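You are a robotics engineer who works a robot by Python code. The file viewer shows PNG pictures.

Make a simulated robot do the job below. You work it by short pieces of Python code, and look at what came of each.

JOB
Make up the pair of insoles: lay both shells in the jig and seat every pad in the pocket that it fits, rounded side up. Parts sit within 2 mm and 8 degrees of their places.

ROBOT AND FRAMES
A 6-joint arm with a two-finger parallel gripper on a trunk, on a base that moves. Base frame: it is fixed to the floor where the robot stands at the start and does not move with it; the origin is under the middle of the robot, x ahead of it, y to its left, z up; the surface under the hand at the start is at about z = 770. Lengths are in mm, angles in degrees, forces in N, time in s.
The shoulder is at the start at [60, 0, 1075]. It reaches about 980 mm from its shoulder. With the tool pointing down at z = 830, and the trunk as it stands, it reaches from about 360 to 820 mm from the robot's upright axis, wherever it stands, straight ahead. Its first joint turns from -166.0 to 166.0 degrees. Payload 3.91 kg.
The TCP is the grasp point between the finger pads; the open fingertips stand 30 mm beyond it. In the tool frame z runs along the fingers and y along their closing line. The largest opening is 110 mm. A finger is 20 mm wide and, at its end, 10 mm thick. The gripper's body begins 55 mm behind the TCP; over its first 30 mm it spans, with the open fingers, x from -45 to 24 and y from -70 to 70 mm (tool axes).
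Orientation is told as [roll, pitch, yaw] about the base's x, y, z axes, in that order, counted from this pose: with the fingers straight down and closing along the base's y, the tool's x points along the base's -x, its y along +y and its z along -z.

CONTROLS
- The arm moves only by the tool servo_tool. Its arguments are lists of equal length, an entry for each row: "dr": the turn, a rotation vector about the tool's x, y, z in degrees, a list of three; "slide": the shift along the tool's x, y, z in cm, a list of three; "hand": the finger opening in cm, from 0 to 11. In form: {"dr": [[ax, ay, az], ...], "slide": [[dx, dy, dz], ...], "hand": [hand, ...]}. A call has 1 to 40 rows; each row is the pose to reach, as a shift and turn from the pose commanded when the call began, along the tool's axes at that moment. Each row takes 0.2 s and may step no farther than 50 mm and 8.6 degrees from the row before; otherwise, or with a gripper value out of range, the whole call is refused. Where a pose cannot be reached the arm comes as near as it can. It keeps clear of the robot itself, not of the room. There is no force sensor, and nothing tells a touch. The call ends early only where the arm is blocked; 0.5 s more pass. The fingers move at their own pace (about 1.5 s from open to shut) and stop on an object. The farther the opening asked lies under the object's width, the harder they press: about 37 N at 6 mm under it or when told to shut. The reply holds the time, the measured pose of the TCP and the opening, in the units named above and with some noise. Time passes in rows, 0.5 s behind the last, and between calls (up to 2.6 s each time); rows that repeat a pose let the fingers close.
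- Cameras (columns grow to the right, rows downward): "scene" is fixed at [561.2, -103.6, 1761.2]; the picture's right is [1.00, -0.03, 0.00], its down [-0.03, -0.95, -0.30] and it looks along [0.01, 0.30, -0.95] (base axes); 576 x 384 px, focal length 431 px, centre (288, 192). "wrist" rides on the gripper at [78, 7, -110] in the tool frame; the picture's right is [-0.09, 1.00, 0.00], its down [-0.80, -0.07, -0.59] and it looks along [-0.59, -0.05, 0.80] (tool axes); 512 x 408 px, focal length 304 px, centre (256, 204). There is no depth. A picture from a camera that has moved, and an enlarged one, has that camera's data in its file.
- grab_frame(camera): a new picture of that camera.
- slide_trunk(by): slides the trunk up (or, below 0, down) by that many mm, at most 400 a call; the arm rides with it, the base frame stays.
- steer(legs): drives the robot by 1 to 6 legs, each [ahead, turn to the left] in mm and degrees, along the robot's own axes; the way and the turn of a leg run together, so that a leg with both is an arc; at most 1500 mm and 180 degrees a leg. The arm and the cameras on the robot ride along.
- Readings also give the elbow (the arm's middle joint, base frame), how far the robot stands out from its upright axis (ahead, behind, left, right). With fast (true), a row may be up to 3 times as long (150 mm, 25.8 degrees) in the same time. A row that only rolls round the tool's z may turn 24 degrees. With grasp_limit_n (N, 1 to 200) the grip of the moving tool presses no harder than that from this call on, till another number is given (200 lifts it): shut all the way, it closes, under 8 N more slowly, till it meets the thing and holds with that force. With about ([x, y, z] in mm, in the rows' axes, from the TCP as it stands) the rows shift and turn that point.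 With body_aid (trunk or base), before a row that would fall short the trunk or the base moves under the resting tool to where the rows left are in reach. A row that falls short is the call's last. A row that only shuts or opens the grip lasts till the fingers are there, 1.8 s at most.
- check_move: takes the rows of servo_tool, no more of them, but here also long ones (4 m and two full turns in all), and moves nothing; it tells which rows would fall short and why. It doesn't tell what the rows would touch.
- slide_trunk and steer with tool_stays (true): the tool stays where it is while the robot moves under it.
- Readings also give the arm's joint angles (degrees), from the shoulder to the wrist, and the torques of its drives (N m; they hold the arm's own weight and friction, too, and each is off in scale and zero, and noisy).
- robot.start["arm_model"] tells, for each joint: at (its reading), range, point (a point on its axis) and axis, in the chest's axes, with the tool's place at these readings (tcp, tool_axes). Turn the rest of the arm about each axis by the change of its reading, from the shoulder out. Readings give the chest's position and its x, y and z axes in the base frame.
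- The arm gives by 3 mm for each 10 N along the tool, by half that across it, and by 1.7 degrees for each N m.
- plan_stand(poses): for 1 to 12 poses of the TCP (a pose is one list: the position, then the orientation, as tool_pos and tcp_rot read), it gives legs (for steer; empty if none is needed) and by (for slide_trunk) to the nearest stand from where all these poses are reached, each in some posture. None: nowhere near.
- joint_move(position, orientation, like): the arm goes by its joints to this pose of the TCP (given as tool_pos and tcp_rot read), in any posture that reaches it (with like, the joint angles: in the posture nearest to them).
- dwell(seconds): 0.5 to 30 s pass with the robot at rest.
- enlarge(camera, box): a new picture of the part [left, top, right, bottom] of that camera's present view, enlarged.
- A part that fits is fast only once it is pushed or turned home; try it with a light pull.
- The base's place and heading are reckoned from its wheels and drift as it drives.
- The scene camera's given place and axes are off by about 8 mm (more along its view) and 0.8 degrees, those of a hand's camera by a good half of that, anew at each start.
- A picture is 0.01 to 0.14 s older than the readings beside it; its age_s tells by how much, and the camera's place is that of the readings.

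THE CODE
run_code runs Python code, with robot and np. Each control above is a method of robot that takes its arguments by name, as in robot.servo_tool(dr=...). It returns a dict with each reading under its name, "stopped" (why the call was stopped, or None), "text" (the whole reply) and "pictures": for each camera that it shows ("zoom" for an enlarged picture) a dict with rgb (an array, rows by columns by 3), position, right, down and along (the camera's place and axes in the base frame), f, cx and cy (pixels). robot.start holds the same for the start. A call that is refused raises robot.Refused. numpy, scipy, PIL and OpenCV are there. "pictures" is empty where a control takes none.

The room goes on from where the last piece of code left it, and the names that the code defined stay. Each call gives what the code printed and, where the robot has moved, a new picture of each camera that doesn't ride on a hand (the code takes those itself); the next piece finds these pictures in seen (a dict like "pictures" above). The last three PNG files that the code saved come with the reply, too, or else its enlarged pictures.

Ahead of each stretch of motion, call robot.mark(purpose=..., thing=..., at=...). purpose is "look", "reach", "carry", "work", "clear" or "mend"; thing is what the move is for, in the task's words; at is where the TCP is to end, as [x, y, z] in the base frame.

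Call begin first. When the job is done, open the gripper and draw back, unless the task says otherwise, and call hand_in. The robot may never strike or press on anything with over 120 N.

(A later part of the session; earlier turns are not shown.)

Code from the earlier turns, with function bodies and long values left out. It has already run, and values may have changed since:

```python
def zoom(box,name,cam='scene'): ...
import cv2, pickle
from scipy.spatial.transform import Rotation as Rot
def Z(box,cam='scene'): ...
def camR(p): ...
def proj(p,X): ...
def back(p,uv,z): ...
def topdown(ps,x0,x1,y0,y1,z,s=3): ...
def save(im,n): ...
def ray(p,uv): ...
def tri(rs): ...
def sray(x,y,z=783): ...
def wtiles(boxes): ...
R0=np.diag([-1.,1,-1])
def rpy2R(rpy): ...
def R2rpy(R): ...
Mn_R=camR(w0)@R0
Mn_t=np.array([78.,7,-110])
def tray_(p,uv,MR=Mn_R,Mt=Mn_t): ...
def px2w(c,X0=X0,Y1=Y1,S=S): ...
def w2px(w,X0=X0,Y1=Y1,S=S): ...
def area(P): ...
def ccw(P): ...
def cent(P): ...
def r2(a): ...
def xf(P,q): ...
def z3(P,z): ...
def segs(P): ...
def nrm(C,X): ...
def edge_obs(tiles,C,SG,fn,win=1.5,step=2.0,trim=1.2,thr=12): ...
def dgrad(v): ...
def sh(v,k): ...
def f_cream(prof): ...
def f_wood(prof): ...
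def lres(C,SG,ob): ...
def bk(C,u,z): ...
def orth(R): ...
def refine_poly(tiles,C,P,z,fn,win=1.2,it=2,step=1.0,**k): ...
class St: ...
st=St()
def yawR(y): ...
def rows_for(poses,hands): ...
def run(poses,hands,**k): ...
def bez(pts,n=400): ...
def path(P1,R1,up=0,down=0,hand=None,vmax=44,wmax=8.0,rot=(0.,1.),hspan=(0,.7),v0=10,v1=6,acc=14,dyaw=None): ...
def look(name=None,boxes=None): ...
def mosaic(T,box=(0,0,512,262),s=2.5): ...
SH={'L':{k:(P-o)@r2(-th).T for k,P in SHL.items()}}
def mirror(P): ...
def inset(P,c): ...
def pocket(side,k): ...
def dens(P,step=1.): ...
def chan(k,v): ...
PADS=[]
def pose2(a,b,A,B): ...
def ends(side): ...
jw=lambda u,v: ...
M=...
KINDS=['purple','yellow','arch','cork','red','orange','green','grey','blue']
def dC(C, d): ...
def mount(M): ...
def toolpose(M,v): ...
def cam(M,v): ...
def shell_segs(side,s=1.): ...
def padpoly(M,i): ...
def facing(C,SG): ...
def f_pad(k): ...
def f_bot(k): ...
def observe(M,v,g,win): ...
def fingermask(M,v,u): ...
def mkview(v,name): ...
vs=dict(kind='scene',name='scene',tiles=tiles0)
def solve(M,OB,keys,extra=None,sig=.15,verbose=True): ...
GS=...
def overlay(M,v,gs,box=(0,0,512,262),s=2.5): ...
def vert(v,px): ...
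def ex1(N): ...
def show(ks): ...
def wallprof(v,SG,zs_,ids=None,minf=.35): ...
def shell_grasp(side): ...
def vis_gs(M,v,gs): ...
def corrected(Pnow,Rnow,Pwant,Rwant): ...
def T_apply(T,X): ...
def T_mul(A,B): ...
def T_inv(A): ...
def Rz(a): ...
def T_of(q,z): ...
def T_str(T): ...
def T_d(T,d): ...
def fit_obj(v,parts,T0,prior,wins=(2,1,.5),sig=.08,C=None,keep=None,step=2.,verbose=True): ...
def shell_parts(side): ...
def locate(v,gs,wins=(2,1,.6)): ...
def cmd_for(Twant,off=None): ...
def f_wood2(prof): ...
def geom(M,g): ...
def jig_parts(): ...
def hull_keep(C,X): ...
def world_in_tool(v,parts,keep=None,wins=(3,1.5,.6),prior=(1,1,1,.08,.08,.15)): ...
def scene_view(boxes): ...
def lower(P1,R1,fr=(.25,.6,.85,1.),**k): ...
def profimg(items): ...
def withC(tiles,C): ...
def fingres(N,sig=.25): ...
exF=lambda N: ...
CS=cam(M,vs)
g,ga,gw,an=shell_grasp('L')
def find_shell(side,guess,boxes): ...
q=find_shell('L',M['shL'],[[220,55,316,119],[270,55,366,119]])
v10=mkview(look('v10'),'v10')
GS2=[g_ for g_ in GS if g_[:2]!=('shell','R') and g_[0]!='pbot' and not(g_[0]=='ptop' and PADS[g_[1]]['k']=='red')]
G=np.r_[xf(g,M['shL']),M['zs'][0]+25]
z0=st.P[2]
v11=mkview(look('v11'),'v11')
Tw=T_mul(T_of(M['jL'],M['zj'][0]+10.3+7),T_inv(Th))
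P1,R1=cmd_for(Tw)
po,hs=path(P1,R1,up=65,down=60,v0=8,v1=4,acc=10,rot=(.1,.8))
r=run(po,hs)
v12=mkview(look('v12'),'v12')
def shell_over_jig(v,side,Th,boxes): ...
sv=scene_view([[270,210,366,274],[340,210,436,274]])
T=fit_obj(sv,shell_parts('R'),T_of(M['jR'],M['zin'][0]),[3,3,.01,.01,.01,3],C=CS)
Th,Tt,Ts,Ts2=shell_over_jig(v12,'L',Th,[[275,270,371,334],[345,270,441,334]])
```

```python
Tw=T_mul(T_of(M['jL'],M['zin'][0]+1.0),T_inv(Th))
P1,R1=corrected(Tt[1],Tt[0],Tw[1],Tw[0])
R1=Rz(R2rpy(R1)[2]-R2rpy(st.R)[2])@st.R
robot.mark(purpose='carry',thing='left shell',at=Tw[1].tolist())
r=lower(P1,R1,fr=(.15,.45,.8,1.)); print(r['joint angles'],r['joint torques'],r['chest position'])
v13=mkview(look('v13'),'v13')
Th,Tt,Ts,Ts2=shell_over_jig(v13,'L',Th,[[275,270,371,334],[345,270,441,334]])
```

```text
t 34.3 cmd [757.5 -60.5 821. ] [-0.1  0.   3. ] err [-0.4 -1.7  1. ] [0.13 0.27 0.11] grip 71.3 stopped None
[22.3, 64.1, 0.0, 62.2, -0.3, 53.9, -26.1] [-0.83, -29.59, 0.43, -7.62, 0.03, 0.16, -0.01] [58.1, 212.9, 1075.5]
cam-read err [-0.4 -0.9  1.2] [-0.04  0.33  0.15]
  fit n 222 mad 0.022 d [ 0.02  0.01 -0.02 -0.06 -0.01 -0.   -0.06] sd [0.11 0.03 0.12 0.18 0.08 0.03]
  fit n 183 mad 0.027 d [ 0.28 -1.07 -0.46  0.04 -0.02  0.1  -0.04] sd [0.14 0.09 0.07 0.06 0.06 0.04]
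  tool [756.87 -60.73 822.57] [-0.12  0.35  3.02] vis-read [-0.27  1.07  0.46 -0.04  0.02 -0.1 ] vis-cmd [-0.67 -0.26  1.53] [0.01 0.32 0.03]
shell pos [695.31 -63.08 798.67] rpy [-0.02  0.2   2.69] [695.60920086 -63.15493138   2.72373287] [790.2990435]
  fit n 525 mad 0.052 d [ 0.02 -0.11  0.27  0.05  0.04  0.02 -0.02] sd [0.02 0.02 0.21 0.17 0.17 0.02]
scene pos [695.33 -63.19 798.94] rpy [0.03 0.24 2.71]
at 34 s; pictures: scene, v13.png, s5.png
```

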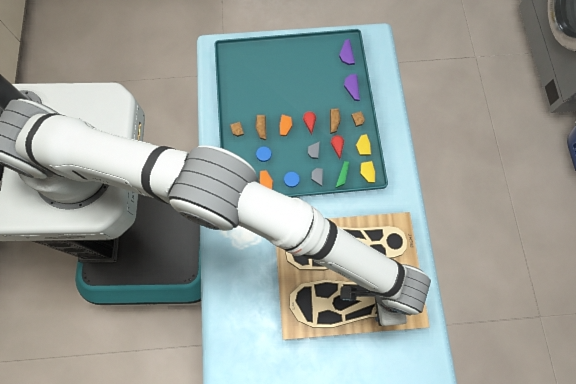

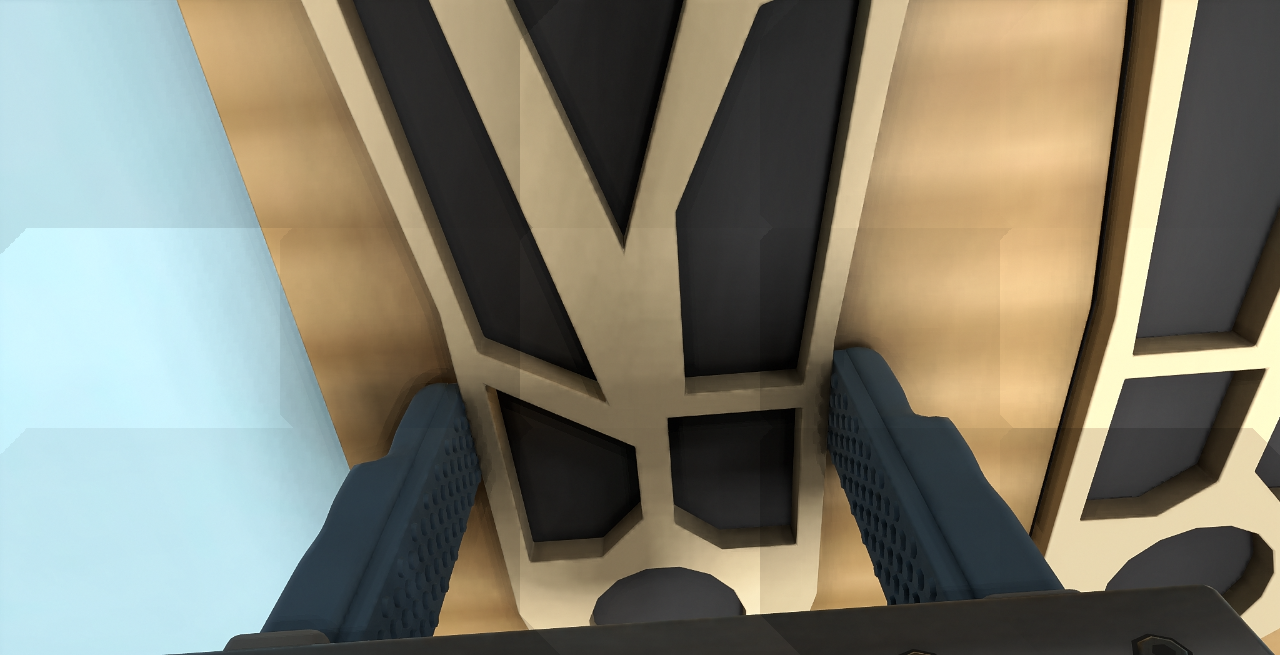

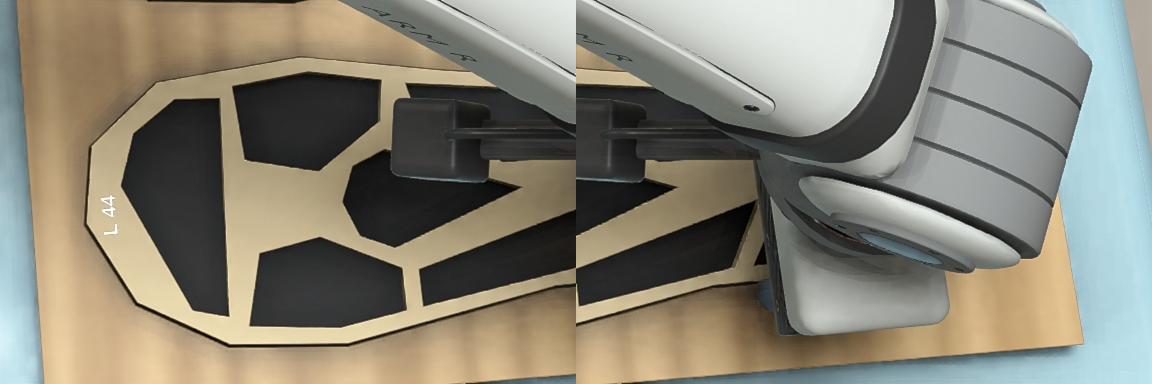

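```python
def pshape(side,k): return inset(pocket(side,k)[0]*M['s'][0],M['c'][0])
def pcent(side,k): return pocket(side,k)[1]*M['s'][0]
def grasp_cands(P):
    out=[]
    for i,(a,b) in enumerate(segs(P)):
        L=np.linalg.norm(b-a);t=(b-a)/L;n=np.array([-t[1],t[0]]);h=(P-a)@n;s=(P-a)@t;w=h.max();top=s[h>w-.35];sc=-a@t
        lo,hi=max(top.min(),0),min(top.max(),L)
        best=None
        for c in np.arange(0,L,.5):
            f0,f1=max(0,c-9),min(L,c+9); t0,t1=max(top.min(),c-9),min(top.max(),c+9)
            if t0>t1+1e-6: continue
            mg=min(t1-f0,f1-t0); score=min(mg,7)-.12*abs(c-sc)
            if best is None or score>best[0]: best=(score,mg,c)
        if best and best[1]>1.5:
            ang=(np.degrees(np.arctan2(t[1],t[0]))+90)%180-90
            out.append(dict(e=i,score=best[0],mg=best[1],pos=a+t*best[2]+n*w/2,ang=ang,w=w))
    return sorted(out,key=lambda d:-d['score'])
for k in KINDS[:-1]:
    print(k,pcent('L',k).round(1))
    for c in grasp_cands(pshape('L',k))[:4]: print('   ',{a:np.round(b,1).tolist() for a,b in c.items()})
P=pshape('L','blue');print(np.sort((np.degrees(np.arctan2(*(np.roll(P,-1,0)-P).T[::-1]))+90)%180-90).round(1),np.linalg.norm(P,axis=1).round(2))
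```

```text
purple [-96.8   4.4]
    {'e': 1, 'score': 6.7, 'mg': 7.4, 'pos': [-4.0, 2.8], 'ang': 87.1, 'w': 36.4}
yellow [-49.8  28.8]
    {'e': 3, 'score': 6.1, 'mg': 6.6, 'pos': [4.0, -1.9], 'ang': -10.9, 'w': 34.3}
    {'e': 5, 'score': 5.6, 'mg': 6.3, 'pos': [2.3, 6.0], 'ang': -85.4, 'w': 53.6}
    {'e': 2, 'score': 5.1, 'mg': 5.9, 'pos': [1.0, 6.2], 'ang': 81.7, 'w': 53.7}
    {'e': 4, 'score': 3.8, 'mg': 3.8, 'pos': [0.3, -1.9], 'ang': 6.2, 'w': 34.7}
arch [24.5 22.1]
    {'e': 3, 'score': 7.0, 'mg': 7.5, 'pos': [-0.4, -1.7], 'ang': -6.9, 'w': 25.8}
cork [77.2 17.2]
    {'e': 4, 'score': 7.0, 'mg': 12.6, 'pos': [0.7, -0.0], 'ang': -89.9, 'w': 33.9}
    {'e': 2, 'score': 7.0, 'mg': 12.5, 'pos': [0.6, 0.1], 'ang': 89.7, 'w': 33.9}
    {'e': 3, 'score': 7.0, 'mg': 18.0, 'pos': [0.2, -0.5], 'ang': 0.1, 'w': 25.9}
    {'e': 0, 'score': 7.0, 'mg': 18.0, 'pos': [-0.2, -0.5], 'ang': 0.1, 'w': 25.9}
red [-13.7  -2.2]
    {'e': 2, 'score': 7.0, 'mg': 7.1, 'pos': [-1.1, -2.6], 'ang': -19.8, 'w': 31.8}
    {'e': 1, 'score': 7.0, 'mg': 7.0, 'pos': [-1.0, 2.6], 'ang': 19.9, 'w': 31.9}
orange [-49.2 -31.2]
    {'e': 0, 'score': 7.0, 'mg': 7.0, 'pos': [0.1, 1.6], 'ang': -5.2, 'w': 30.2}
    {'e': 5, 'score': 6.9, 'mg': 7.3, 'pos': [2.5, -1.9], 'ang': 76.0, 'w': 54.0}
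green [ 20.1 -26.4]
    {'e': 2, 'score': 4.7, 'mg': 7.3, 'pos': [18.9, 3.4], 'ang': 15.4, 'w': 18.0}
grey [ 75.7 -19.1]
    {'e': 4, 'score': 7.0, 'mg': 8.0, 'pos': [3.0, -2.0], 'ang': 59.3, 'w': 37.3}
    {'e': 0, 'score': 6.2, 'mg': 7.1, 'pos': [-6.5, 1.6], 'ang': 1.3, 'w': 26.6}
[-89.6 -89.6 -68.5 -67.  -44.9 -43.6 -22.5 -22.1  -1.6  -0.5  22.2  22.4
  45.3  45.4  67.5  68. ] [18.94 19.06 18.87 18.81 18.93 18.93 18.95 19.01 18.97 18.9  18.89 18.9
 18.93 18.95 18.93 18.93]
at 34 s; pictures: none, as the robot has not moved
```

```python
GE=dict(purple=1,yellow=3,arch=3,cork=3,red=2,orange=0,green=2,grey=0)
GR={}
for k in KINDS:
    c=dict(pos=np.zeros(2),ang=0.,w=37.1) if k=='blue' else [c for c in grasp_cands(pshape('L',k)) if c['e']==GE[k]][0]
    GR['L',k]=c; GR['R',k]=dict(c,pos=c['pos']*[1,-1],ang=-c['ang'])
def wrap(a): return (a+180)%360-180
def grasp_T(i,tip=4.6):
    p=PADS[i];c=GR[p['side'],p['k']]; return (yawR(c['ang']+p.get('flip',0)),np.r_[c['pos'],tip+30])
def pad_T(i): return T_of(M['p%d'%i],M['zt'][0])
def travel(Tw,up,down,hand=None,pre=None,hspan=(.3,.7),rot=(.06,.9),**k):
    P1,R1=cmd_for(Tw); P0,R0_,h0=st.P.copy(),st.R.copy(),st.hand
    pre=pre or ([],[])
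    if pre[0]: st.P,st.R,st.hand=pre[0][-1][0],pre[0][-1][1],pre[1][-1]
    dy=R2rpy(R1)[2]-R2rpy(st.R)[2]
    po,hs=path(P1,R1,up=up,down=down,hand=hand,hspan=hspan,rot=rot,dyaw=dy,v0=9,v1=5,acc=11,**k)
    st.P,st.R,st.hand=P0,R0_,h0
    return list(pre[0])+po,list(pre[1])+hs
nv=[13]
def shot(name=None):
    nv[0]+=1; v=mkview(look(name),'v%d'%nv[0]); VIEWS.append(v); return v
VIEWS=[]
i=9; Tw=T_mul(pad_T(i),grasp_T(i,tip=21)); print(Tw[1],R2rpy(Tw[0]))
robot.mark(purpose='clear',thing='left shell',at=[757,-61,821])
Pd=st.P-[0,0,1.4]
r=run([(Pd,st.R),(Pd,st.R)],[st.hand,82])
st.off=(Rot.from_rotvec([0,.1,0.05],degrees=True).as_matrix(),np.array([-.5,-.8,0]))
robot.mark(purpose='reach',thing='grey pad of the right insole',at=(Tw[1]-[0,0,16]).tolist())
po,hs=travel(Tw,55,45,hand=GR['R','grey']['w']+13);print(len(po))
r=run(po,hs);print(r['joint angles'],r['chest position'])
v=shot('v')
```

```text
[635.22482212 308.99430259 828.16892239] [  0.           0.         -97.41899161]
t 35.0 cmd [757.5 -60.5 819.6] [-0.1  0.   3. ] err [-0.7 -1.5  0.2] [ 0.15 -0.03  0.11] grip 81.6 stopped None
17
t 39.6 cmd [635.7 309.8 828.2] [  0.1   0.  -97.5] err [ 0.5  1.2 -1.2] [-0.24 -0.17  0.17] grip 39.8 stopped None
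[-11.6, 44.5, 0.0, 105.1, -0.5, 30.2, 108.5] [57.9, 213.0, 1075.4]
cam-read err [ 0.9  3.2 -0.1] [-0.06 -0.19  0.3 ]
at 40 s; pictures: scene, v.png
```

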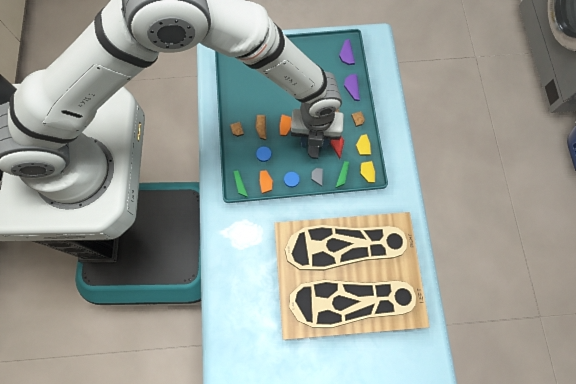

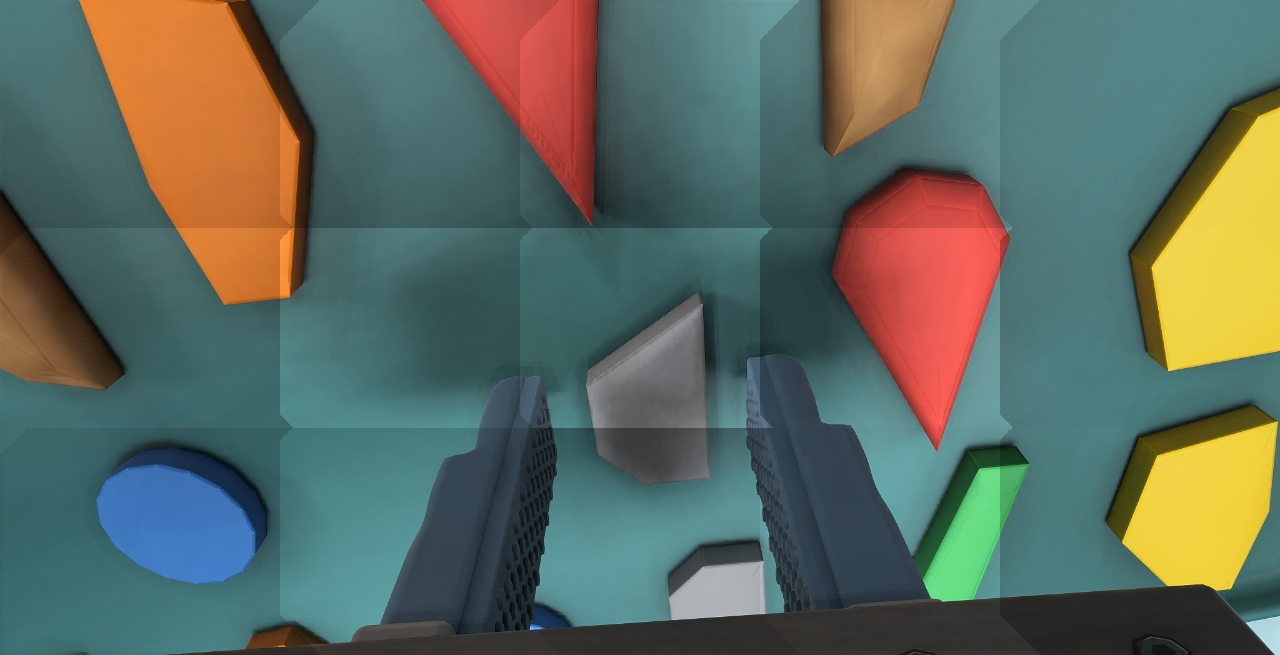

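```python
def shells_now():
    sv=scene_view([[x,y,x+96,y+64] for y in (210,270) for x in (270,345)])
    for s in 'RL':
        T=fit_obj(sv,shell_parts(s),T_of(M.get('in'+s,M['j'+s]),M['zin'][0]),[3,3,3,.5,.5,3],C=CS,verbose=False); e=Rot.from_matrix(T[0]).as_euler('xyz',degrees=True)
        T2=fit_obj(sv,shell_parts(s),T_of(M.get('in'+s,M['j'+s]),M['zin'][0]),[3,3,.01,.01,.01,3],C=CS,verbose=False)
        M['in'+s]=np.r_[T2[1][:2],Rot.from_matrix(T2[0]).as_euler('xyz',degrees=True)[2]]; print(s,T_str(T),'off centre',(M['in'+s]-M['j'+s]).round(2),fit_obj.info['n'])
    return sv
sv=shells_now()
GP=[g_ for g_ in GS if g_[0]=='ptop' and PADS[g_[1]]['k'] not in('red','arch')]
Tt=locate(v,GP,wins=(3,1.5,.6))
# strips across the edges: top row in terms of height at the nominal outline
d=np.arange(-3,12,.05);ims=[]
for j in (4,11,17,8):
    SG=geom(M,('ptop',j)); pr=wallprof(v,SG,M['zt'][0]+d,minf=.3)
    if len(pr): ims.append(cv2.resize(pr.astype(np.uint8),(1200,30*len(pr)),interpolation=cv2.INTER_NEAREST))
bar=np.full((24,1200,3),255,np.uint8)
for k in range(-2,12): x=int((k+3)*80);cv2.line(bar,(x,0),(x,10),(0,0,0));cv2.putText(bar,str(k),(x+2,20),0,.5,(0,0,0))
save(np.vstack(ims+[bar]),'prof')
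a=Z([222,110,307,198],'wrist');b=Z([440,85,512,155],'wrist');c=Z([325,60,415,185],'wrist');save(np.hstack([a['rgb'],b['rgb'],c['rgb']]),'pz')
save(overlay(M,v,[g_ for g_ in GS if g_[0] in('ptop','pbot')]),'o')
```

```text
R pos [689.52  60.64 797.31] rpy [-0.02  0.17  2.68] off centre [-0.04  0.74 -0.13] 966
L pos [694.89 -63.17 797.1 ] rpy [0.18 0.09 2.7 ] off centre [-0.63  0.03 -0.03] 966
('v14', 'ptop') 168 med 0.03 mad 0.07; 
  tool [635.68 310.87 828.96] [  0.33  -0.1  -97.31] vis-read [-0.76 -1.11  1.41  0.01 -0.04 -0.08] vis-cmd [-0.05  1.08  0.79] [-0.14 -0.22  0.15]
at 40 s; pictures: prof.png, pz.png, o.png
```

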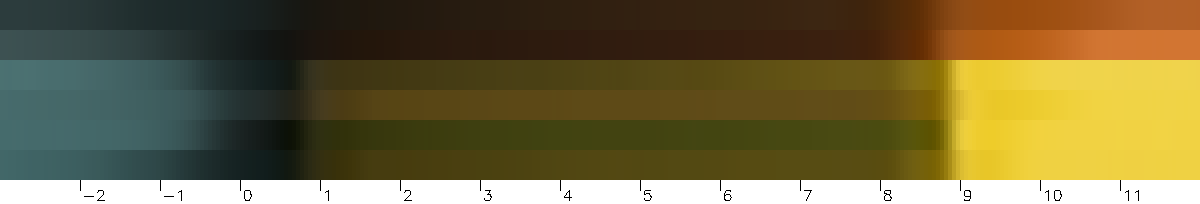

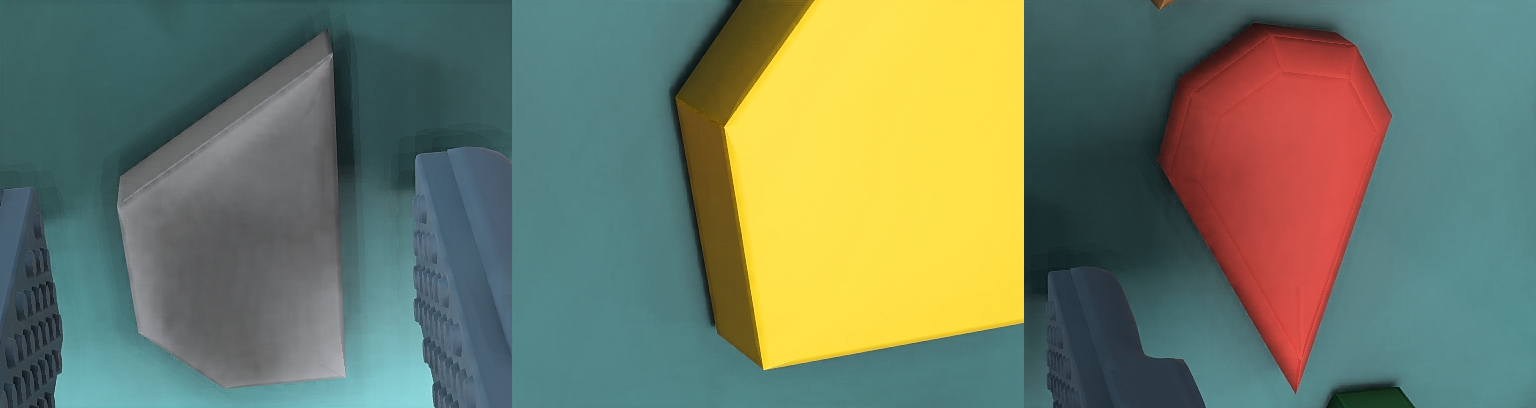

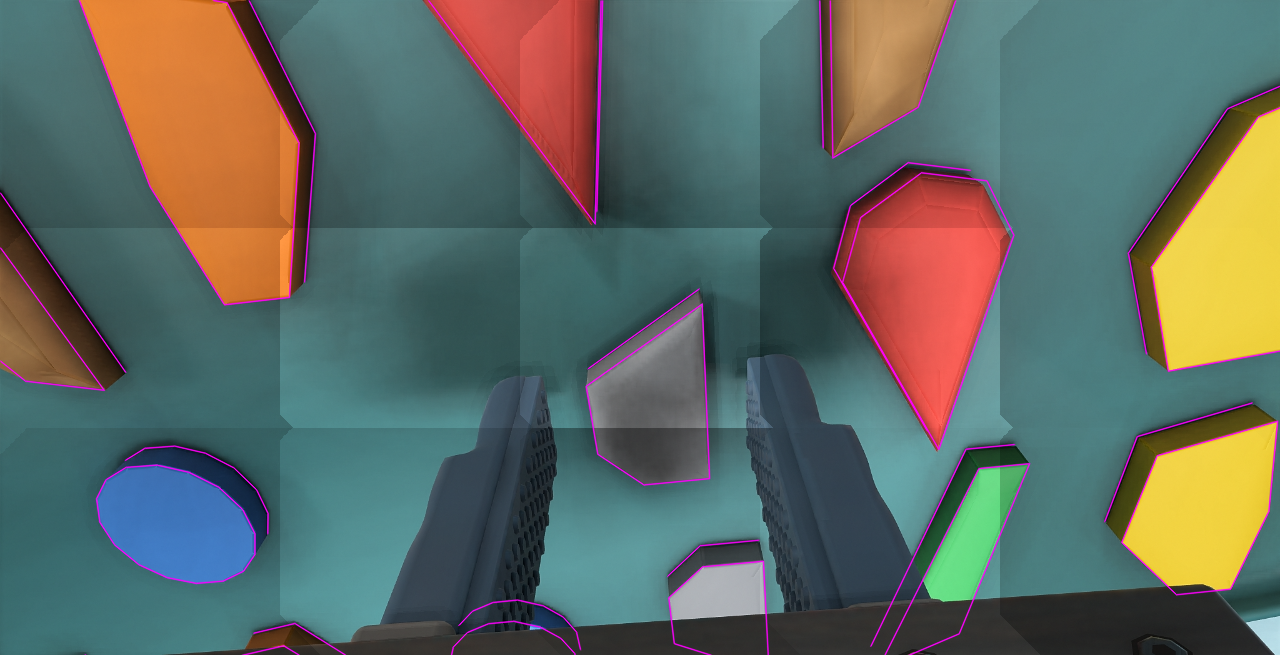

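```python
HS=8.85; HB=.8
def tint(k,p):
    if k=='blue': return p[...,2]-1.02*p[...,1]
    if k=='green': return p[...,1]-1.02*p[...,2]
    return p[...,0]-.62*p[...,1]
def f_sil(k,cap=22):
    def f(prof):
        s=np.clip(tint(k,prof),0,None); s=cap*np.tanh(s/cap); return np.where(sh(s,7)<cap*.45,dgrad(s),0)
    return f
def pad_parts(i,fn=None,thr=2.):
    p=PADS[i];P=pshape(p['side'],p['k']);fn=fn or f_sil(p['k'])
    return [(z3(segs(P),HS),fn,thr,lambda f:f<=0.0),(z3(segs(P),HB),fn,thr,lambda f:f>0.0)]
def q_of(T): return np.r_[T[1][:2],Rot.from_matrix(T[0]).as_euler('xyz',degrees=True)[2]]
ON=set(range(18))
def tray_locate(v,skip=(),wins=(3,1.2,.6)):
    Cv=cam(M,v); parts=[]
    for j in ON-set(skip):
        if vis_gs(M,v,[('ptop',j)]): parts+=[(T_apply(pad_T(j),a[0]),)+a[1:] for a in pad_parts(j)]
    return world_in_tool(v,parts,wins=wins,prior=(1,1,1,.06,.06,.1))
# silhouettes of all pads in the first scene pictures
for j in range(18):
    T=fit_obj(vs,pad_parts(j),pad_T(j),[2,2,.01,.01,.01,3],C=CS,wins=(2,1),verbose=False); q=q_of(T); dq=q-M['p%d'%j]; dq[2]=wrap(dq[2])
    T2=fit_obj(v,pad_parts(j),T_mul(T_inv(Tt),T),[2,2,.01,.01,.01,3],wins=(2,1),verbose=False) if vis_gs(M,v,[('ptop',j)]) else None
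    print(j,PADS[j]['k'],dq.round(2),None if T2 is None else ((q_of(T_mul(Tt,T2))-q).round(2),fit_obj.info['n'],fit_obj.info['mad'].round(2),fit_obj.info['d'][6].round(2)))
    if PADS[j]['k'] in('red','arch'): M['p%d'%j]=q
```

```text
0 purple [ 0.23  0.98 -0.1 ] None
1 purple [0.61 1.01 0.17] None
2 cork [0.41 0.7  0.02] None
3 arch [0.36 0.56 0.62] (array([ 0.17, -0.82, -0.65]), 28, np.float64(0.02), np.float64(0.01))
4 orange [-0.53  0.89 -0.05] (array([ 0.36, -0.98,  0.09]), 54, np.float64(0.05), np.float64(0.1))
5 red [-0.66  0.08 -0.11] (array([-0.11, -0.59,  0.24]), 31, np.float64(0.02), np.float64(0.0))
6 arch [ 0.08  0.6  -0.72] (array([ 0.02, -0.79,  0.35]), 23, np.float64(0.04), np.float64(0.03))
7 cork [-0.53  0.48 -0.17] None
8 blue [ 0.02  0.37 -0.01] (array([ 0.03, -0.44,  0.04]), 48, np.float64(0.1), np.float64(0.1))
9 grey [ 0.45  0.64 -0.06] (array([-0.41, -0.63, -0.04]), 57, np.float64(0.02), np.float64(0.05))
10 red [-0.55 -0.43  0.27] (array([-0.08, -0.21,  0.04]), 71, np.float64(0.07), np.float64(0.16))
11 yellow [ 0.18  0.91 -0.19] (array([-0.19, -1.  ,  0.3 ]), 40, np.float64(0.06), np.float64(0.05))
12 green [-0.5   1.85  0.1 ] None
13 orange [-0.76  0.56 -0.34] None
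Traceback (most recent call last):
  File "code43", line 25, in <module>
    print(j,PADS[j]['k'],dq.round(2),None if T2 is None else ((q_of(T_mul(Tt,T2))-q).round(2),fit_obj.info['n'],fit_obj.info['mad'].round(2),fit_obj.info['d'][6].round(2)))
                                                                                                                ^^^^^^^^^^^^^^^^^^^^^^^^^
AttributeError: 'int' object has no attribute 'round'
at 40 s; pictures: none, as the robot has not moved
```

```python
M['p3']=M['p3']-[.36,.56,.62];M['p6']=M['p6']-[.08,.6,-.72];M['p5']=M['p5']+[-.11,-.59,.24];M['p10']=M['p10']+[-.08,-.21,.04]
def tray_locate(v,skip=(),wins=(3,1.2,.6)):
    parts=[]
    for j in sorted(ON-set(skip)):
        if PADS[j]['k'] in('red','arch') and len([a for a in ON if PADS[a]['k'] not in('red','arch')])>0: continue
        if vis_gs(M,v,[('ptop',j)]): parts+=[(T_apply(pad_T(j),a[0]),)+a[1:] for a in pad_parts(j)]
    if not parts: print('  no references'); return (v['Rm'],v['Pm'])
    return world_in_tool(v,parts,wins=wins,prior=(1,1,1,.06,.06,.1))
def hover_measure(v,i):
    Tt=tray_locate(v)
    Th=fit_obj(v,pad_parts(i),T_mul(T_inv(Tt),pad_T(i)),[2,2,.01,.01,.01,3],wins=(2,1,.5)); inf=fit_obj.info
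    Tf=fit_obj(v,pad_parts(i),Th,[2,2,3,.01,.01,3],wins=(.5,),verbose=False)
    print('  pad moved',(q_of(T_mul(Tt,Th))-M['p%d'%i]).round(2),'free z',fit_obj.info['d'][2].round(2),fit_obj.info['sd'][2].round(2))
    return Tt,T_mul(Tt,Th),inf
def grasp(i,Tt,Tp,tip=4.6,force=15):
    Tw=T_mul(Tp,grasp_T(i,tip)); P1=st.P+Tw[1]-Tt[1]; dy=wrap(R2rpy(Tw[0])[2]-R2rpy(Tt[0])[2]); R1=Rz(dy)@st.R if abs(dy)>.5 else st.R
    p=PADS[i]; w=GR[p['side'],p['k']]['w']; z0=st.P[2]
    robot.mark(purpose='reach',thing=pname(i),at=Tw[1].round(1).tolist())
    po=[(np.r_[P1[:2],z0+(P1[2]-z0)*f],R1) for f in (.3,.75,1,1)]
    return run(po,[st.hand]*3+[max(0,w-12)],grasp_limit_n=force)
def pname(i): p=PADS[i]; return '%s pad of the %s insole'%({'arch':'long brown','cork':'small brown'}.get(p['k'],p['k']),{'L':'left','R':'right'}[p['side']])
def held_measure(v,i,Tp):
    Tt=tray_locate(v,skip=[i])
    Th=fit_obj(v,pad_parts(i),T_mul(T_inv(Tt),Tp),[2,2,.01,.01,.01,4],wins=(2.5,1,.5))
    Tf=fit_obj(v,pad_parts(i),Th,[2,2,3,.01,.01,3],wins=(.5,),verbose=False)
    print('  free z',fit_obj.info['d'][2].round(2),fit_obj.info['sd'][2].round(2),'tip in pad',T_apply(T_inv(Th),np.array([0,0,30.])).round(2))
    return Tt,Th
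def pad_overlay(v,i,Th,extra=(),name='o',box=(196,85,326,225),s=4.5):
    gs=[]
    for SG,_,_,ff in pad_parts(i): gs.append(T_apply(Th,SG[ff(facing((None,T_apply(T_inv(Th),mount(M)[1])),SG))]))
    im=mosaic(v['tiles'],box,s); raw=im.copy()
    for SG,col in [(g_,(255,0,255)) for g_ in gs]+[(e,(0,255,255)) for e in extra]:
        u,d=nrm(mount(M),SG);q=((u*303.85+[256,204]-box[:2])*s-.5)*16
        for (a,b),dd in zip(q,d):
            if dd.min()>20 and np.abs(np.r_[a,b]).max()<2e5: cv2.line(im,tuple(int(x) for x in a),tuple(int(x) for x in b),col,1,cv2.LINE_AA,4)
    save(np.hstack([raw,im]),name)
def look(name=None,boxes=None):
    boxes=boxes or [[x,y,x+128,y+102] for y in (0,80,160) for x in (0,96,192,288,384)]+[[216,y,302,y+68] for y in (70,115,160)]
    T=wtiles(boxes); full=T[0]
    v=dict(tiles=T,Pc=st.P.copy(),Rc=st.R.copy(),P=np.array(st.last['tool_pos']),rpy=np.array(st.last['tcp_rot']),grip=st.last['grip_width'])
    Rr=orth(camR(full).T@orth(Mn_R)); v['R2']=Rr; v['P2']=full['position']-Rr@Mn_t
    if name: save(mosaic(T,s=2),name)
    return v
i=9;Tt,Tp,inf=hover_measure(v,i)
r=grasp(i,Tt,Tp); vg=shot()
Tt,Th=held_measure(vg,i,Tp); pad_overlay(vg,i,Th)
```

```text
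fit n 276 mad 0.055 d [ 0.69  1.05 -1.3   0.03  0.    0.11  0.11] sd [0.04 0.05 0.04 0.04 0.02 0.02]
  tool [635.74 310.93 828.85] [  0.3   -0.14 -97.34] vis-read [-0.7  -1.05  1.3  -0.03 -0.   -0.11] vis-cmd [0.02 1.13 0.68] [-0.18 -0.18  0.13]
  fit n 57 mad 0.022 d [-0.1   0.06  0.   -0.   -0.   -0.11  0.05] sd [0.06 0.04 0.01 0.01 0.01 0.2 ]
  pad moved [ 0.07  0.09 -0.11] free z 0.57 0.67
t 41.7 cmd [635.3 307.9 811.1] [  0.1   0.  -97.5] err [0.7 0.3 0.9] [-0.24 -0.17  0.17] grip 25.7 stopped None
  fit n 182 mad 0.036 d [ 0.55  0.17 -0.61  0.01  0.    0.07  0.12] sd [0.06 0.05 0.04 0.04 0.03 0.02]
  tool [635.1  308.63 812.55] [  0.25  -0.18 -97.36] vis-read [-0.55 -0.17  0.61 -0.01 -0.   -0.07] vis-cmd [-0.2   0.68  1.46] [-0.21 -0.12  0.11]
  fit n 29 mad 0.025 d [ 0.03 -0.07  0.   -0.   -0.    0.3   0.03] sd [0.07 0.13 0.01 0.01 0.01 0.36]
  free z 0.46 0.69 tip in pad [-5.96 -1.55  5.38]
at 42 s; pictures: scene, o.png
```

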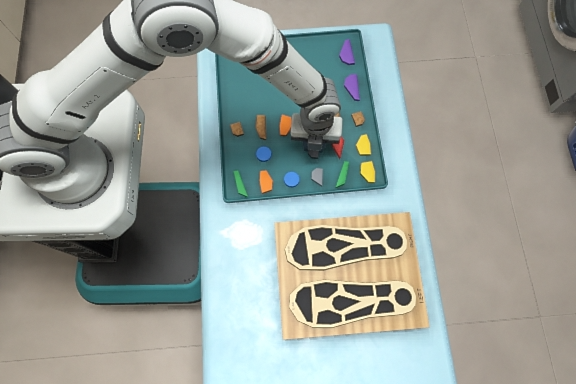

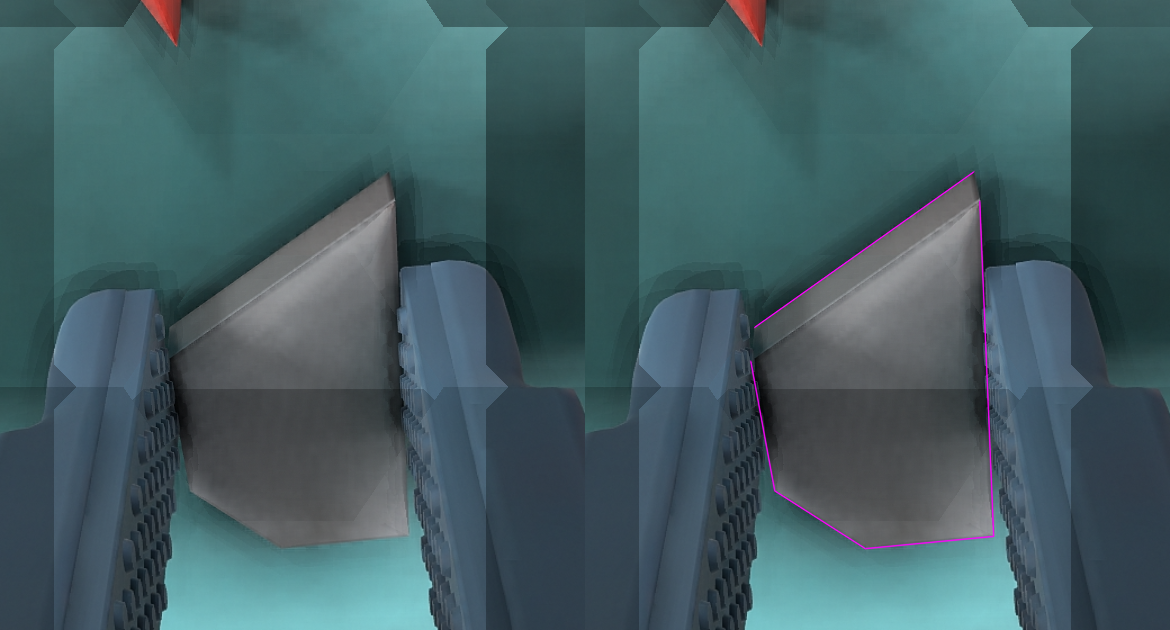

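```python
def fingermask(M,v,u):
    mR,mt=mount(M); out=u[:,1]>(236-204)/303.85-u[:,0]*.055+.005
    for s in(-1,1):
        g=v['grip']/2; pts=np.array([[x,s*y,z] for x in(-11,11) for y,z in((g-.7,30.7),(g+12,30.7),(g-.7,-40),(g+32,-40),(g+21,0))])
        hull=cv2.convexHull(nrm((mR,mt),pts)[0].astype(np.float32)*1000)
        out|=np.array([cv2.pointPolygonTest(hull,(float(a*1000),float(b*1000)),False)>=0 for a,b in u],bool)
    return out
Tt,Th=held_measure(vg,i,Tp)
def shell_T(s): return T_of(M['in'+s],M['zin'][0])
def seat_T(i,h):
    "pad pose in shell frame with its bottom h above the shell's top"
    p=PADS[i]; return (Rz(p.get('turn',0)),np.r_[pcent(p['side'],p['k']),h])
def carry(i,Th,h=4.):
    Tw=T_mul(T_mul(shell_T(PADS[i]['side']),seat_T(i,h)),T_inv(Th)); Tw=(Rz(R2rpy(Tw[0])[2])@R0,Tw[1])
    Tp_=T_mul(shell_T(PADS[i]['side']),seat_T(i,h)); Tw=(Tw[0],Tp_[1]-Tw[0]@Th[1])
    robot.mark(purpose='carry',thing=pname(i),at=(Tw[1]-[0,0,h+3]).round(1).tolist())
    po,hs=travel(Tw,50,38,rot=(.08,.88)); ON.discard(i)
    return run(po,hs)
st.off=(Rot.from_rotvec([0,.05,0.1],degrees=True).as_matrix(),np.array([-.3,-.5,.3]))
r=carry(i,Th); vh=shot('v')
```

```text
fit n 177 mad 0.037 d [ 0.55  0.18 -0.62  0.01 -0.    0.07  0.12] sd [0.06 0.05 0.04 0.04 0.03 0.02]
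  tool [635.11 308.63 812.55] [  0.24  -0.18 -97.36] vis-read [-0.55 -0.18  0.62 -0.01  0.   -0.07] vis-cmd [-0.19  0.68  1.47] [-0.21 -0.12  0.11]
  fit n 31 mad 0.026 d [ 0.03 -0.06  0.   -0.   -0.    0.3   0.03] sd [0.07 0.12 0.01 0.01 0.01 0.33]
  free z 0.47 0.67 tip in pad [-5.96 -1.56  5.38]
t 45.3 cmd [758.8  82.  835.5] [-0.  -0.   1.1] err [ 0.2  0.1 -0. ] [-0.    0.15 -0.1 ] grip 25.7 stopped None
at 45 s; pictures: scene, v.png
```

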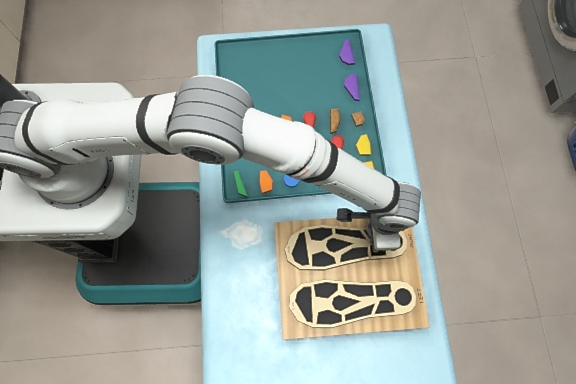

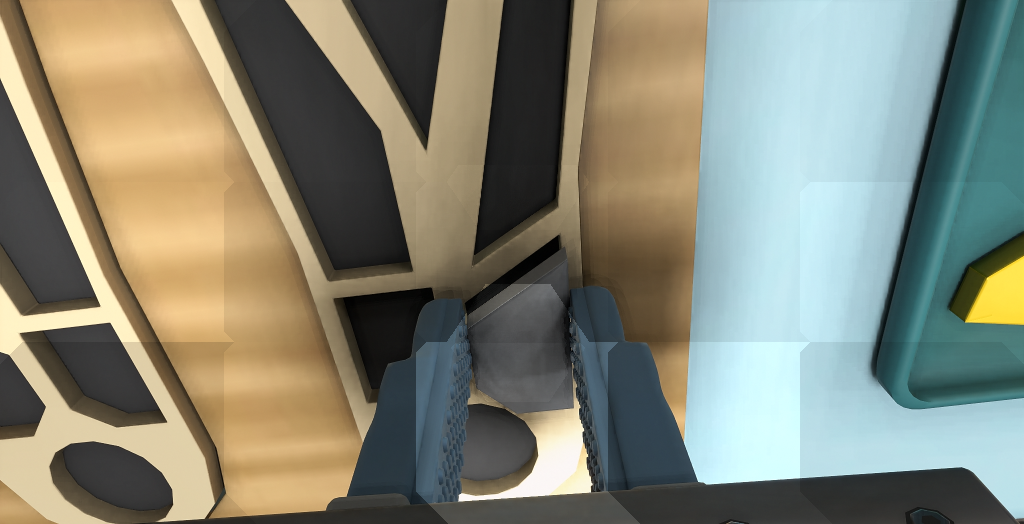

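```python
FILLED={'L':{}, 'R':{}}
def f_cream2(prof):
    v=prof.mean(2); ins=sh(prof,-6)
    ok=(ins[...,0]>95)&(ins[...,1]>.8*ins[...,0])&(ins[...,0]>=1.04*ins[...,2])&(ins[...,2]>.55*ins[...,0])
    return np.where(ok,dgrad(v),0)
def f_any(prof): return np.linalg.norm(dgrad(prof),axis=2)
def shell_parts2(side):
    out=[]
    for k,P in SH[side].items():
        out.append((z3(segs(P*M['s'][0]),0),f_cream2,9,(lambda f:f<-.05) if k in FILLED[side] else None))
    return out
def pocket_measure(v,i,Th,refit=True):
    side=PADS[i]['side']; P=pshape(side,PADS[i]['k']); Tr=(v['Rm'],v['Pm'])
    Th2=fit_obj(v,pad_parts(i,f_any,4),Th,[1,1,.01,.01,.01,2],wins=(.8,.5),verbose=False); inf=fit_obj.info
    print('  in hand: n',inf['n'],'mad %.2f'%inf['mad'],'d',inf['d'][[0,1,5,6]].round(2),'sd',inf['sd'][[0,1,5]].round(2))
    keep=hull_keep(mount(M),T_apply(Th,np.r_[z3(P,0),z3(P,HS)]))
    # the shell, with its origin moved under the hand
    o=np.r_[pcent(side,PADS[i]['k']),0]; parts=[(p[0]-o,)+p[1:] for p in shell_parts2(side)]
    Ts=fit_obj(v,parts,T_mul(T_mul(T_inv(Tr),shell_T(side)),(np.eye(3),o)),[1.5,1.5,1.5,.07,.07,.5],wins=(3,1.2,.5),keep=keep); Ts=T_mul(Ts,(np.eye(3),-o))
    Tt=T_mul(shell_T(side),T_inv(Ts))
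    print('  tool',Tt[1].round(2),R2rpy(Tt[0]).round(2),'vis-read',(Tt[1]-v['Pm']).round(2),'vis-cmd',(Tt[1]-v['Pc']).round(2))
    E=T_mul(T_inv(seat_T(i,0)),T_mul(T_inv(Ts),Th)); print('  pad in pocket',T_str(E),'margin %.2f'%margin(i,E))
    return Tt,Ts,E,Th2
def margin(i,E):
    p=PADS[i]; Q=pocket(p['side'],p['k'])[0]*M['s'][0]; V=T_apply(E,z3(pshape(p['side'],p['k']),0))[:,:2]@r2(p.get('turn',0)).T
    d=np.roll(Q,-1,0)-Q; n=np.stack([-d[:,1],d[:,0]],1)/np.linalg.norm(d,axis=1)[:,None]
    return min(((V-q)@m).min() for q,m in zip(Q,n))
Tt,Ts,E,Th2=pocket_measure(vh,i,Th)
pad_overlay(vh,i,Th,extra=[T_apply(Ts,shell_parts('R')[0][0])])
```

```text
in hand: n 29 mad 0.01 d [-0.    0.03  0.01  0.01] sd [0.07 0.13 0.35]
  fit n 292 mad 0.025 d [-0.14 -0.65 -0.68 -0.02  0.    0.04 -0.05] sd [0.06 0.04 0.12 0.06 0.06 0.03]
  tool [758.76  82.84 836.1 ] [-0.01  0.08  0.95] vis-read [0.11 0.64 0.68] vis-cmd [-0.01  0.81  0.59]
  pad in pocket pos [0.31 1.26 4.28] rpy [-0.25  0.27 -0.25] margin -0.87
at 45 s; pictures: o.png
```

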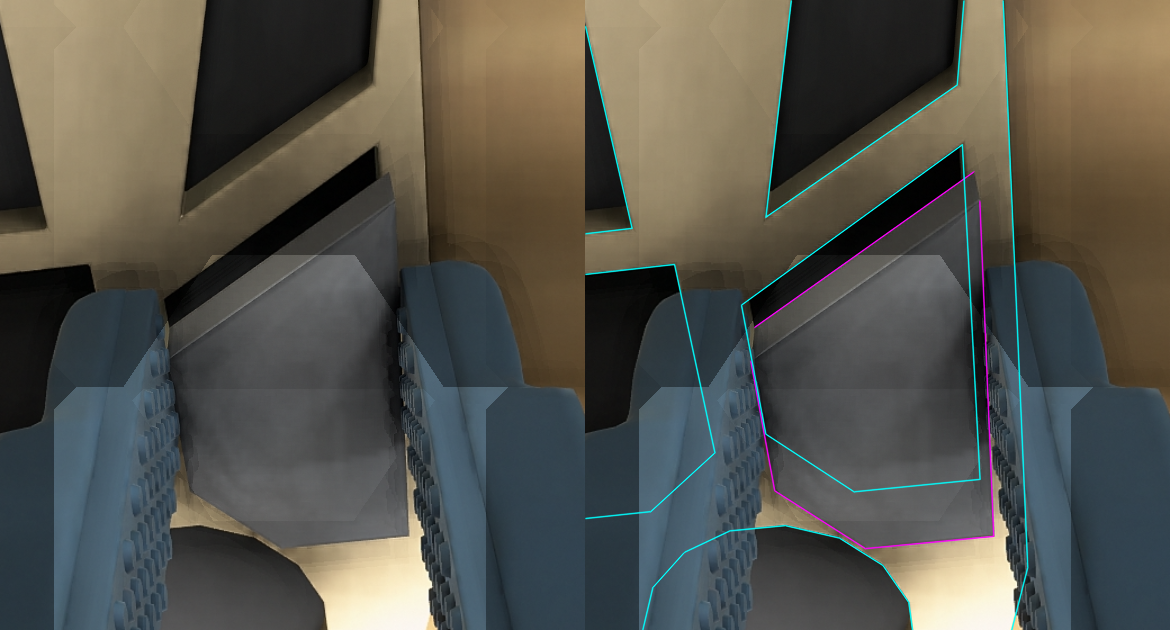

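```python
def insert(i,Tt,E,tipgap=1.3,Th_=None,rows=None):
    Th_=Th_ or Th; tip=T_apply(T_inv(Th_),np.array([0,0,30.]))[2]; h=tipgap-tip
    side=PADS[i]['side']; Sg=T_mul(shell_T(side),seat_T(i,0)); Tp=T_mul(Sg,E)
    dy=-Rot.from_matrix(E[0]).as_euler('xyz',degrees=True)[2]
    ext=np.linalg.norm(pshape(side,PADS[i]['k']),axis=1).max()
    if abs(np.radians(dy))*ext<.15: dy=0.
    R1=Rz(dy)@st.R; goal=T_apply(Sg,np.array([0,0,h])); P1=st.P+(goal-Rz(dy)@(Tp[1]-Tt[1])-Tt[1])
    z0=st.P[2]; zs_=[z0-max(0,E[1][2]-3.0),z0-max(0,E[1][2]-1.5),(z0-E[1][2]+P1[2])/2,P1[2]]
    if rows: zs_=rows(z0,P1[2])
    robot.mark(purpose='carry',thing=pname(i),at=(Tt[1]+P1-st.P).round(1).tolist())
    return run([(np.r_[P1[:2],z],R1) for z in zs_],[st.hand]*len(zs_))
tq0=st.last['joint torques']
r=insert(i,Tt,E); print(tq0,r['joint torques']); vi=shot()
Tt,Ts,E,Th2=pocket_measure(vi,i,Th)
pad_overlay(vi,i,Th,extra=[T_apply(Ts,shell_parts('R')[0][0])])
```

```text
t 46.4 cmd [758.5  80.8 827.1] [-0.  -0.   1.1] err [-0.  -0.7  0.9] [-0.    0.15 -0.1 ] grip 25.7 stopped None
[-0.72, -28.11, 0.36, -7.22, 0.0, -0.07, -0.01] [-0.88, -27.77, 0.27, -7.37, 0.14, -0.07, 0.03]
  in hand: n 32 mad 0.03 d [ 0.29  0.21  0.29 -0.04] sd [0.07 0.11 0.32]
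  fit n 268 mad 0.024 d [ 0.21 -1.04 -0.04 -0.02  0.    0.04 -0.05] sd [0.07 0.04 0.12 0.07 0.06 0.04]
  tool [758.4   81.38 828.73] [-0.01  0.1   0.94] vis-read [-0.26  1.03  0.04] vis-cmd [-0.12  0.62  1.59]
  pad in pocket pos [-0.13 -0.18 -3.09] rpy [-0.24  0.29 -0.25] margin 0.27
at 46 s; pictures: scene, o.png
```

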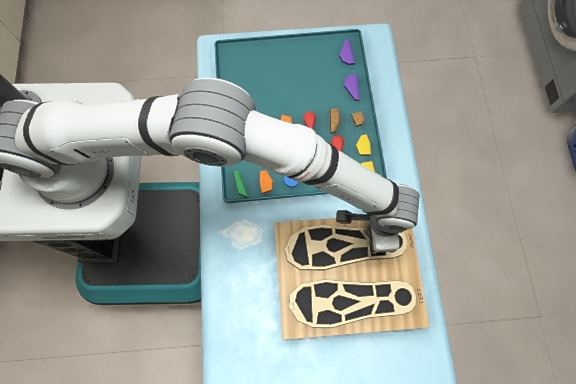

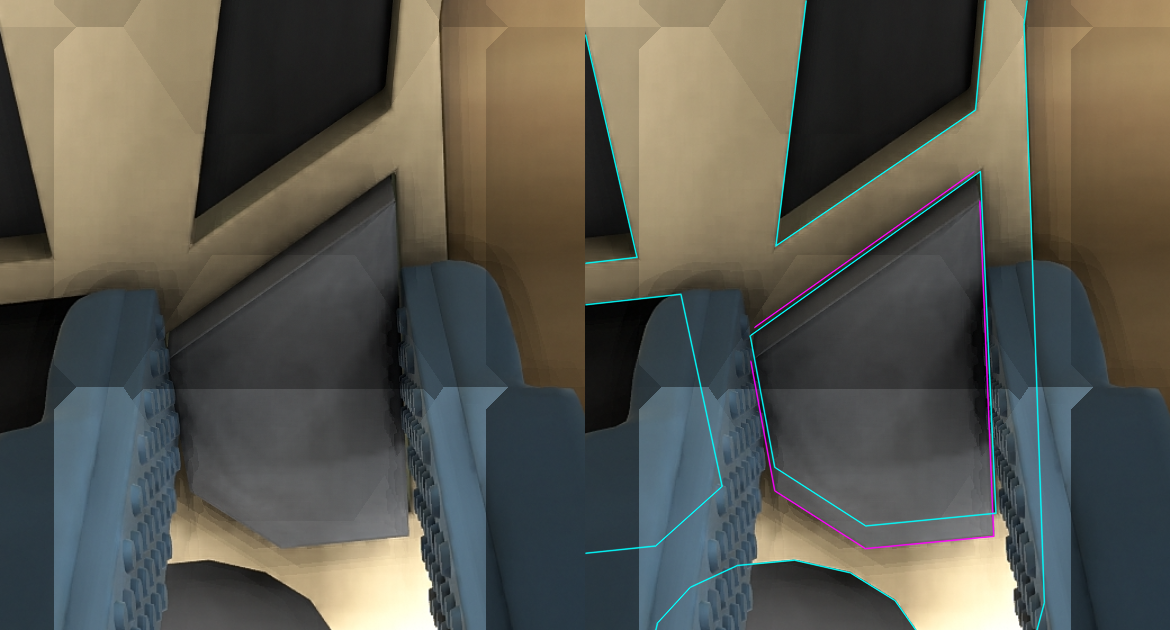

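```python
def release(i):
    p=PADS[i]; w=GR[p['side'],p['k']]['w']
    robot.mark(purpose='clear',thing=pname(i),at=st.P.round(1).tolist())
    return run([(st.P,st.R)],[w+8])
def seated_measure(v,i,Ts,h0=-7.4,verbose=True):
    "height of a loose pad in its pocket, from its outline (its side play is small)"
    p=PADS[i];P=pshape(p['side'],p['k']); parts=[(z3(segs(P),HS),f_any,4,lambda f:f<=0.0),(z3(segs(P),HS),f_top(p['k']),3,lambda f:f>0.15)]
    T=fit_obj(v,parts,T_mul(Ts,seat_T(i,h0)),[.35,.35,3,.3,.3,1],wins=(1.,.6,.4),verbose=verbose)
    E=T_mul(T_inv(seat_T(i,0)),T_mul(T_inv(Ts),T)); print('  seated',i,pname(i),T_str(E),'n',fit_obj.info['n'],'mad %.2f'%fit_obj.info['mad']); return T,E
def f_top(k): return lambda prof: dgrad(chan(k,prof))
r=release(i); vr=shot()
FILLED['R']['grey']=9
Tt,Ts,E,_=pocket_measure(vr,i,Th)
T,E=seated_measure(vr,i,Ts)
pad_overlay(vr,i,T,extra=[T_apply(Ts,shell_parts('R')[0][0])])
```

```text
t 47.2 cmd [758.5  80.8 827.1] [-0.  -0.   1.1] err [ 0.3 -0.3  0.5] [-0.    0.15 -0.1 ] grip 34.6 stopped None
  in hand: n 52 mad 0.21 d [-0.5  -0.02 -1.6  -0.12] sd [0.11 0.05 0.26]
  fit n 274 mad 0.023 d [ 0.18 -0.8   0.3  -0.03  0.02  0.04 -0.05] sd [0.07 0.03 0.11 0.06 0.06 0.03]
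  tool [758.72  81.53 827.98] [0.   0.08 0.95] vis-read [-0.23  0.78 -0.31] vis-cmd [0.2  0.76 0.84]
  pad in pocket pos [ 0.21 -0.05 -3.84] rpy [-0.23  0.27 -0.25] margin 0.25
  fit n 55 mad 0.049 d [-0.3  -0.21  0.42  0.02 -0.09 -0.83  0.05] sd [0.27 0.07 0.46 0.28 0.26 0.21]
  seated 9 grey pad of the right insole pos [-0.3  -0.21 -6.98] rpy [ 0.02 -0.09 -0.83] n 55 mad 0.05
at 47 s; pictures: scene, o.png
```

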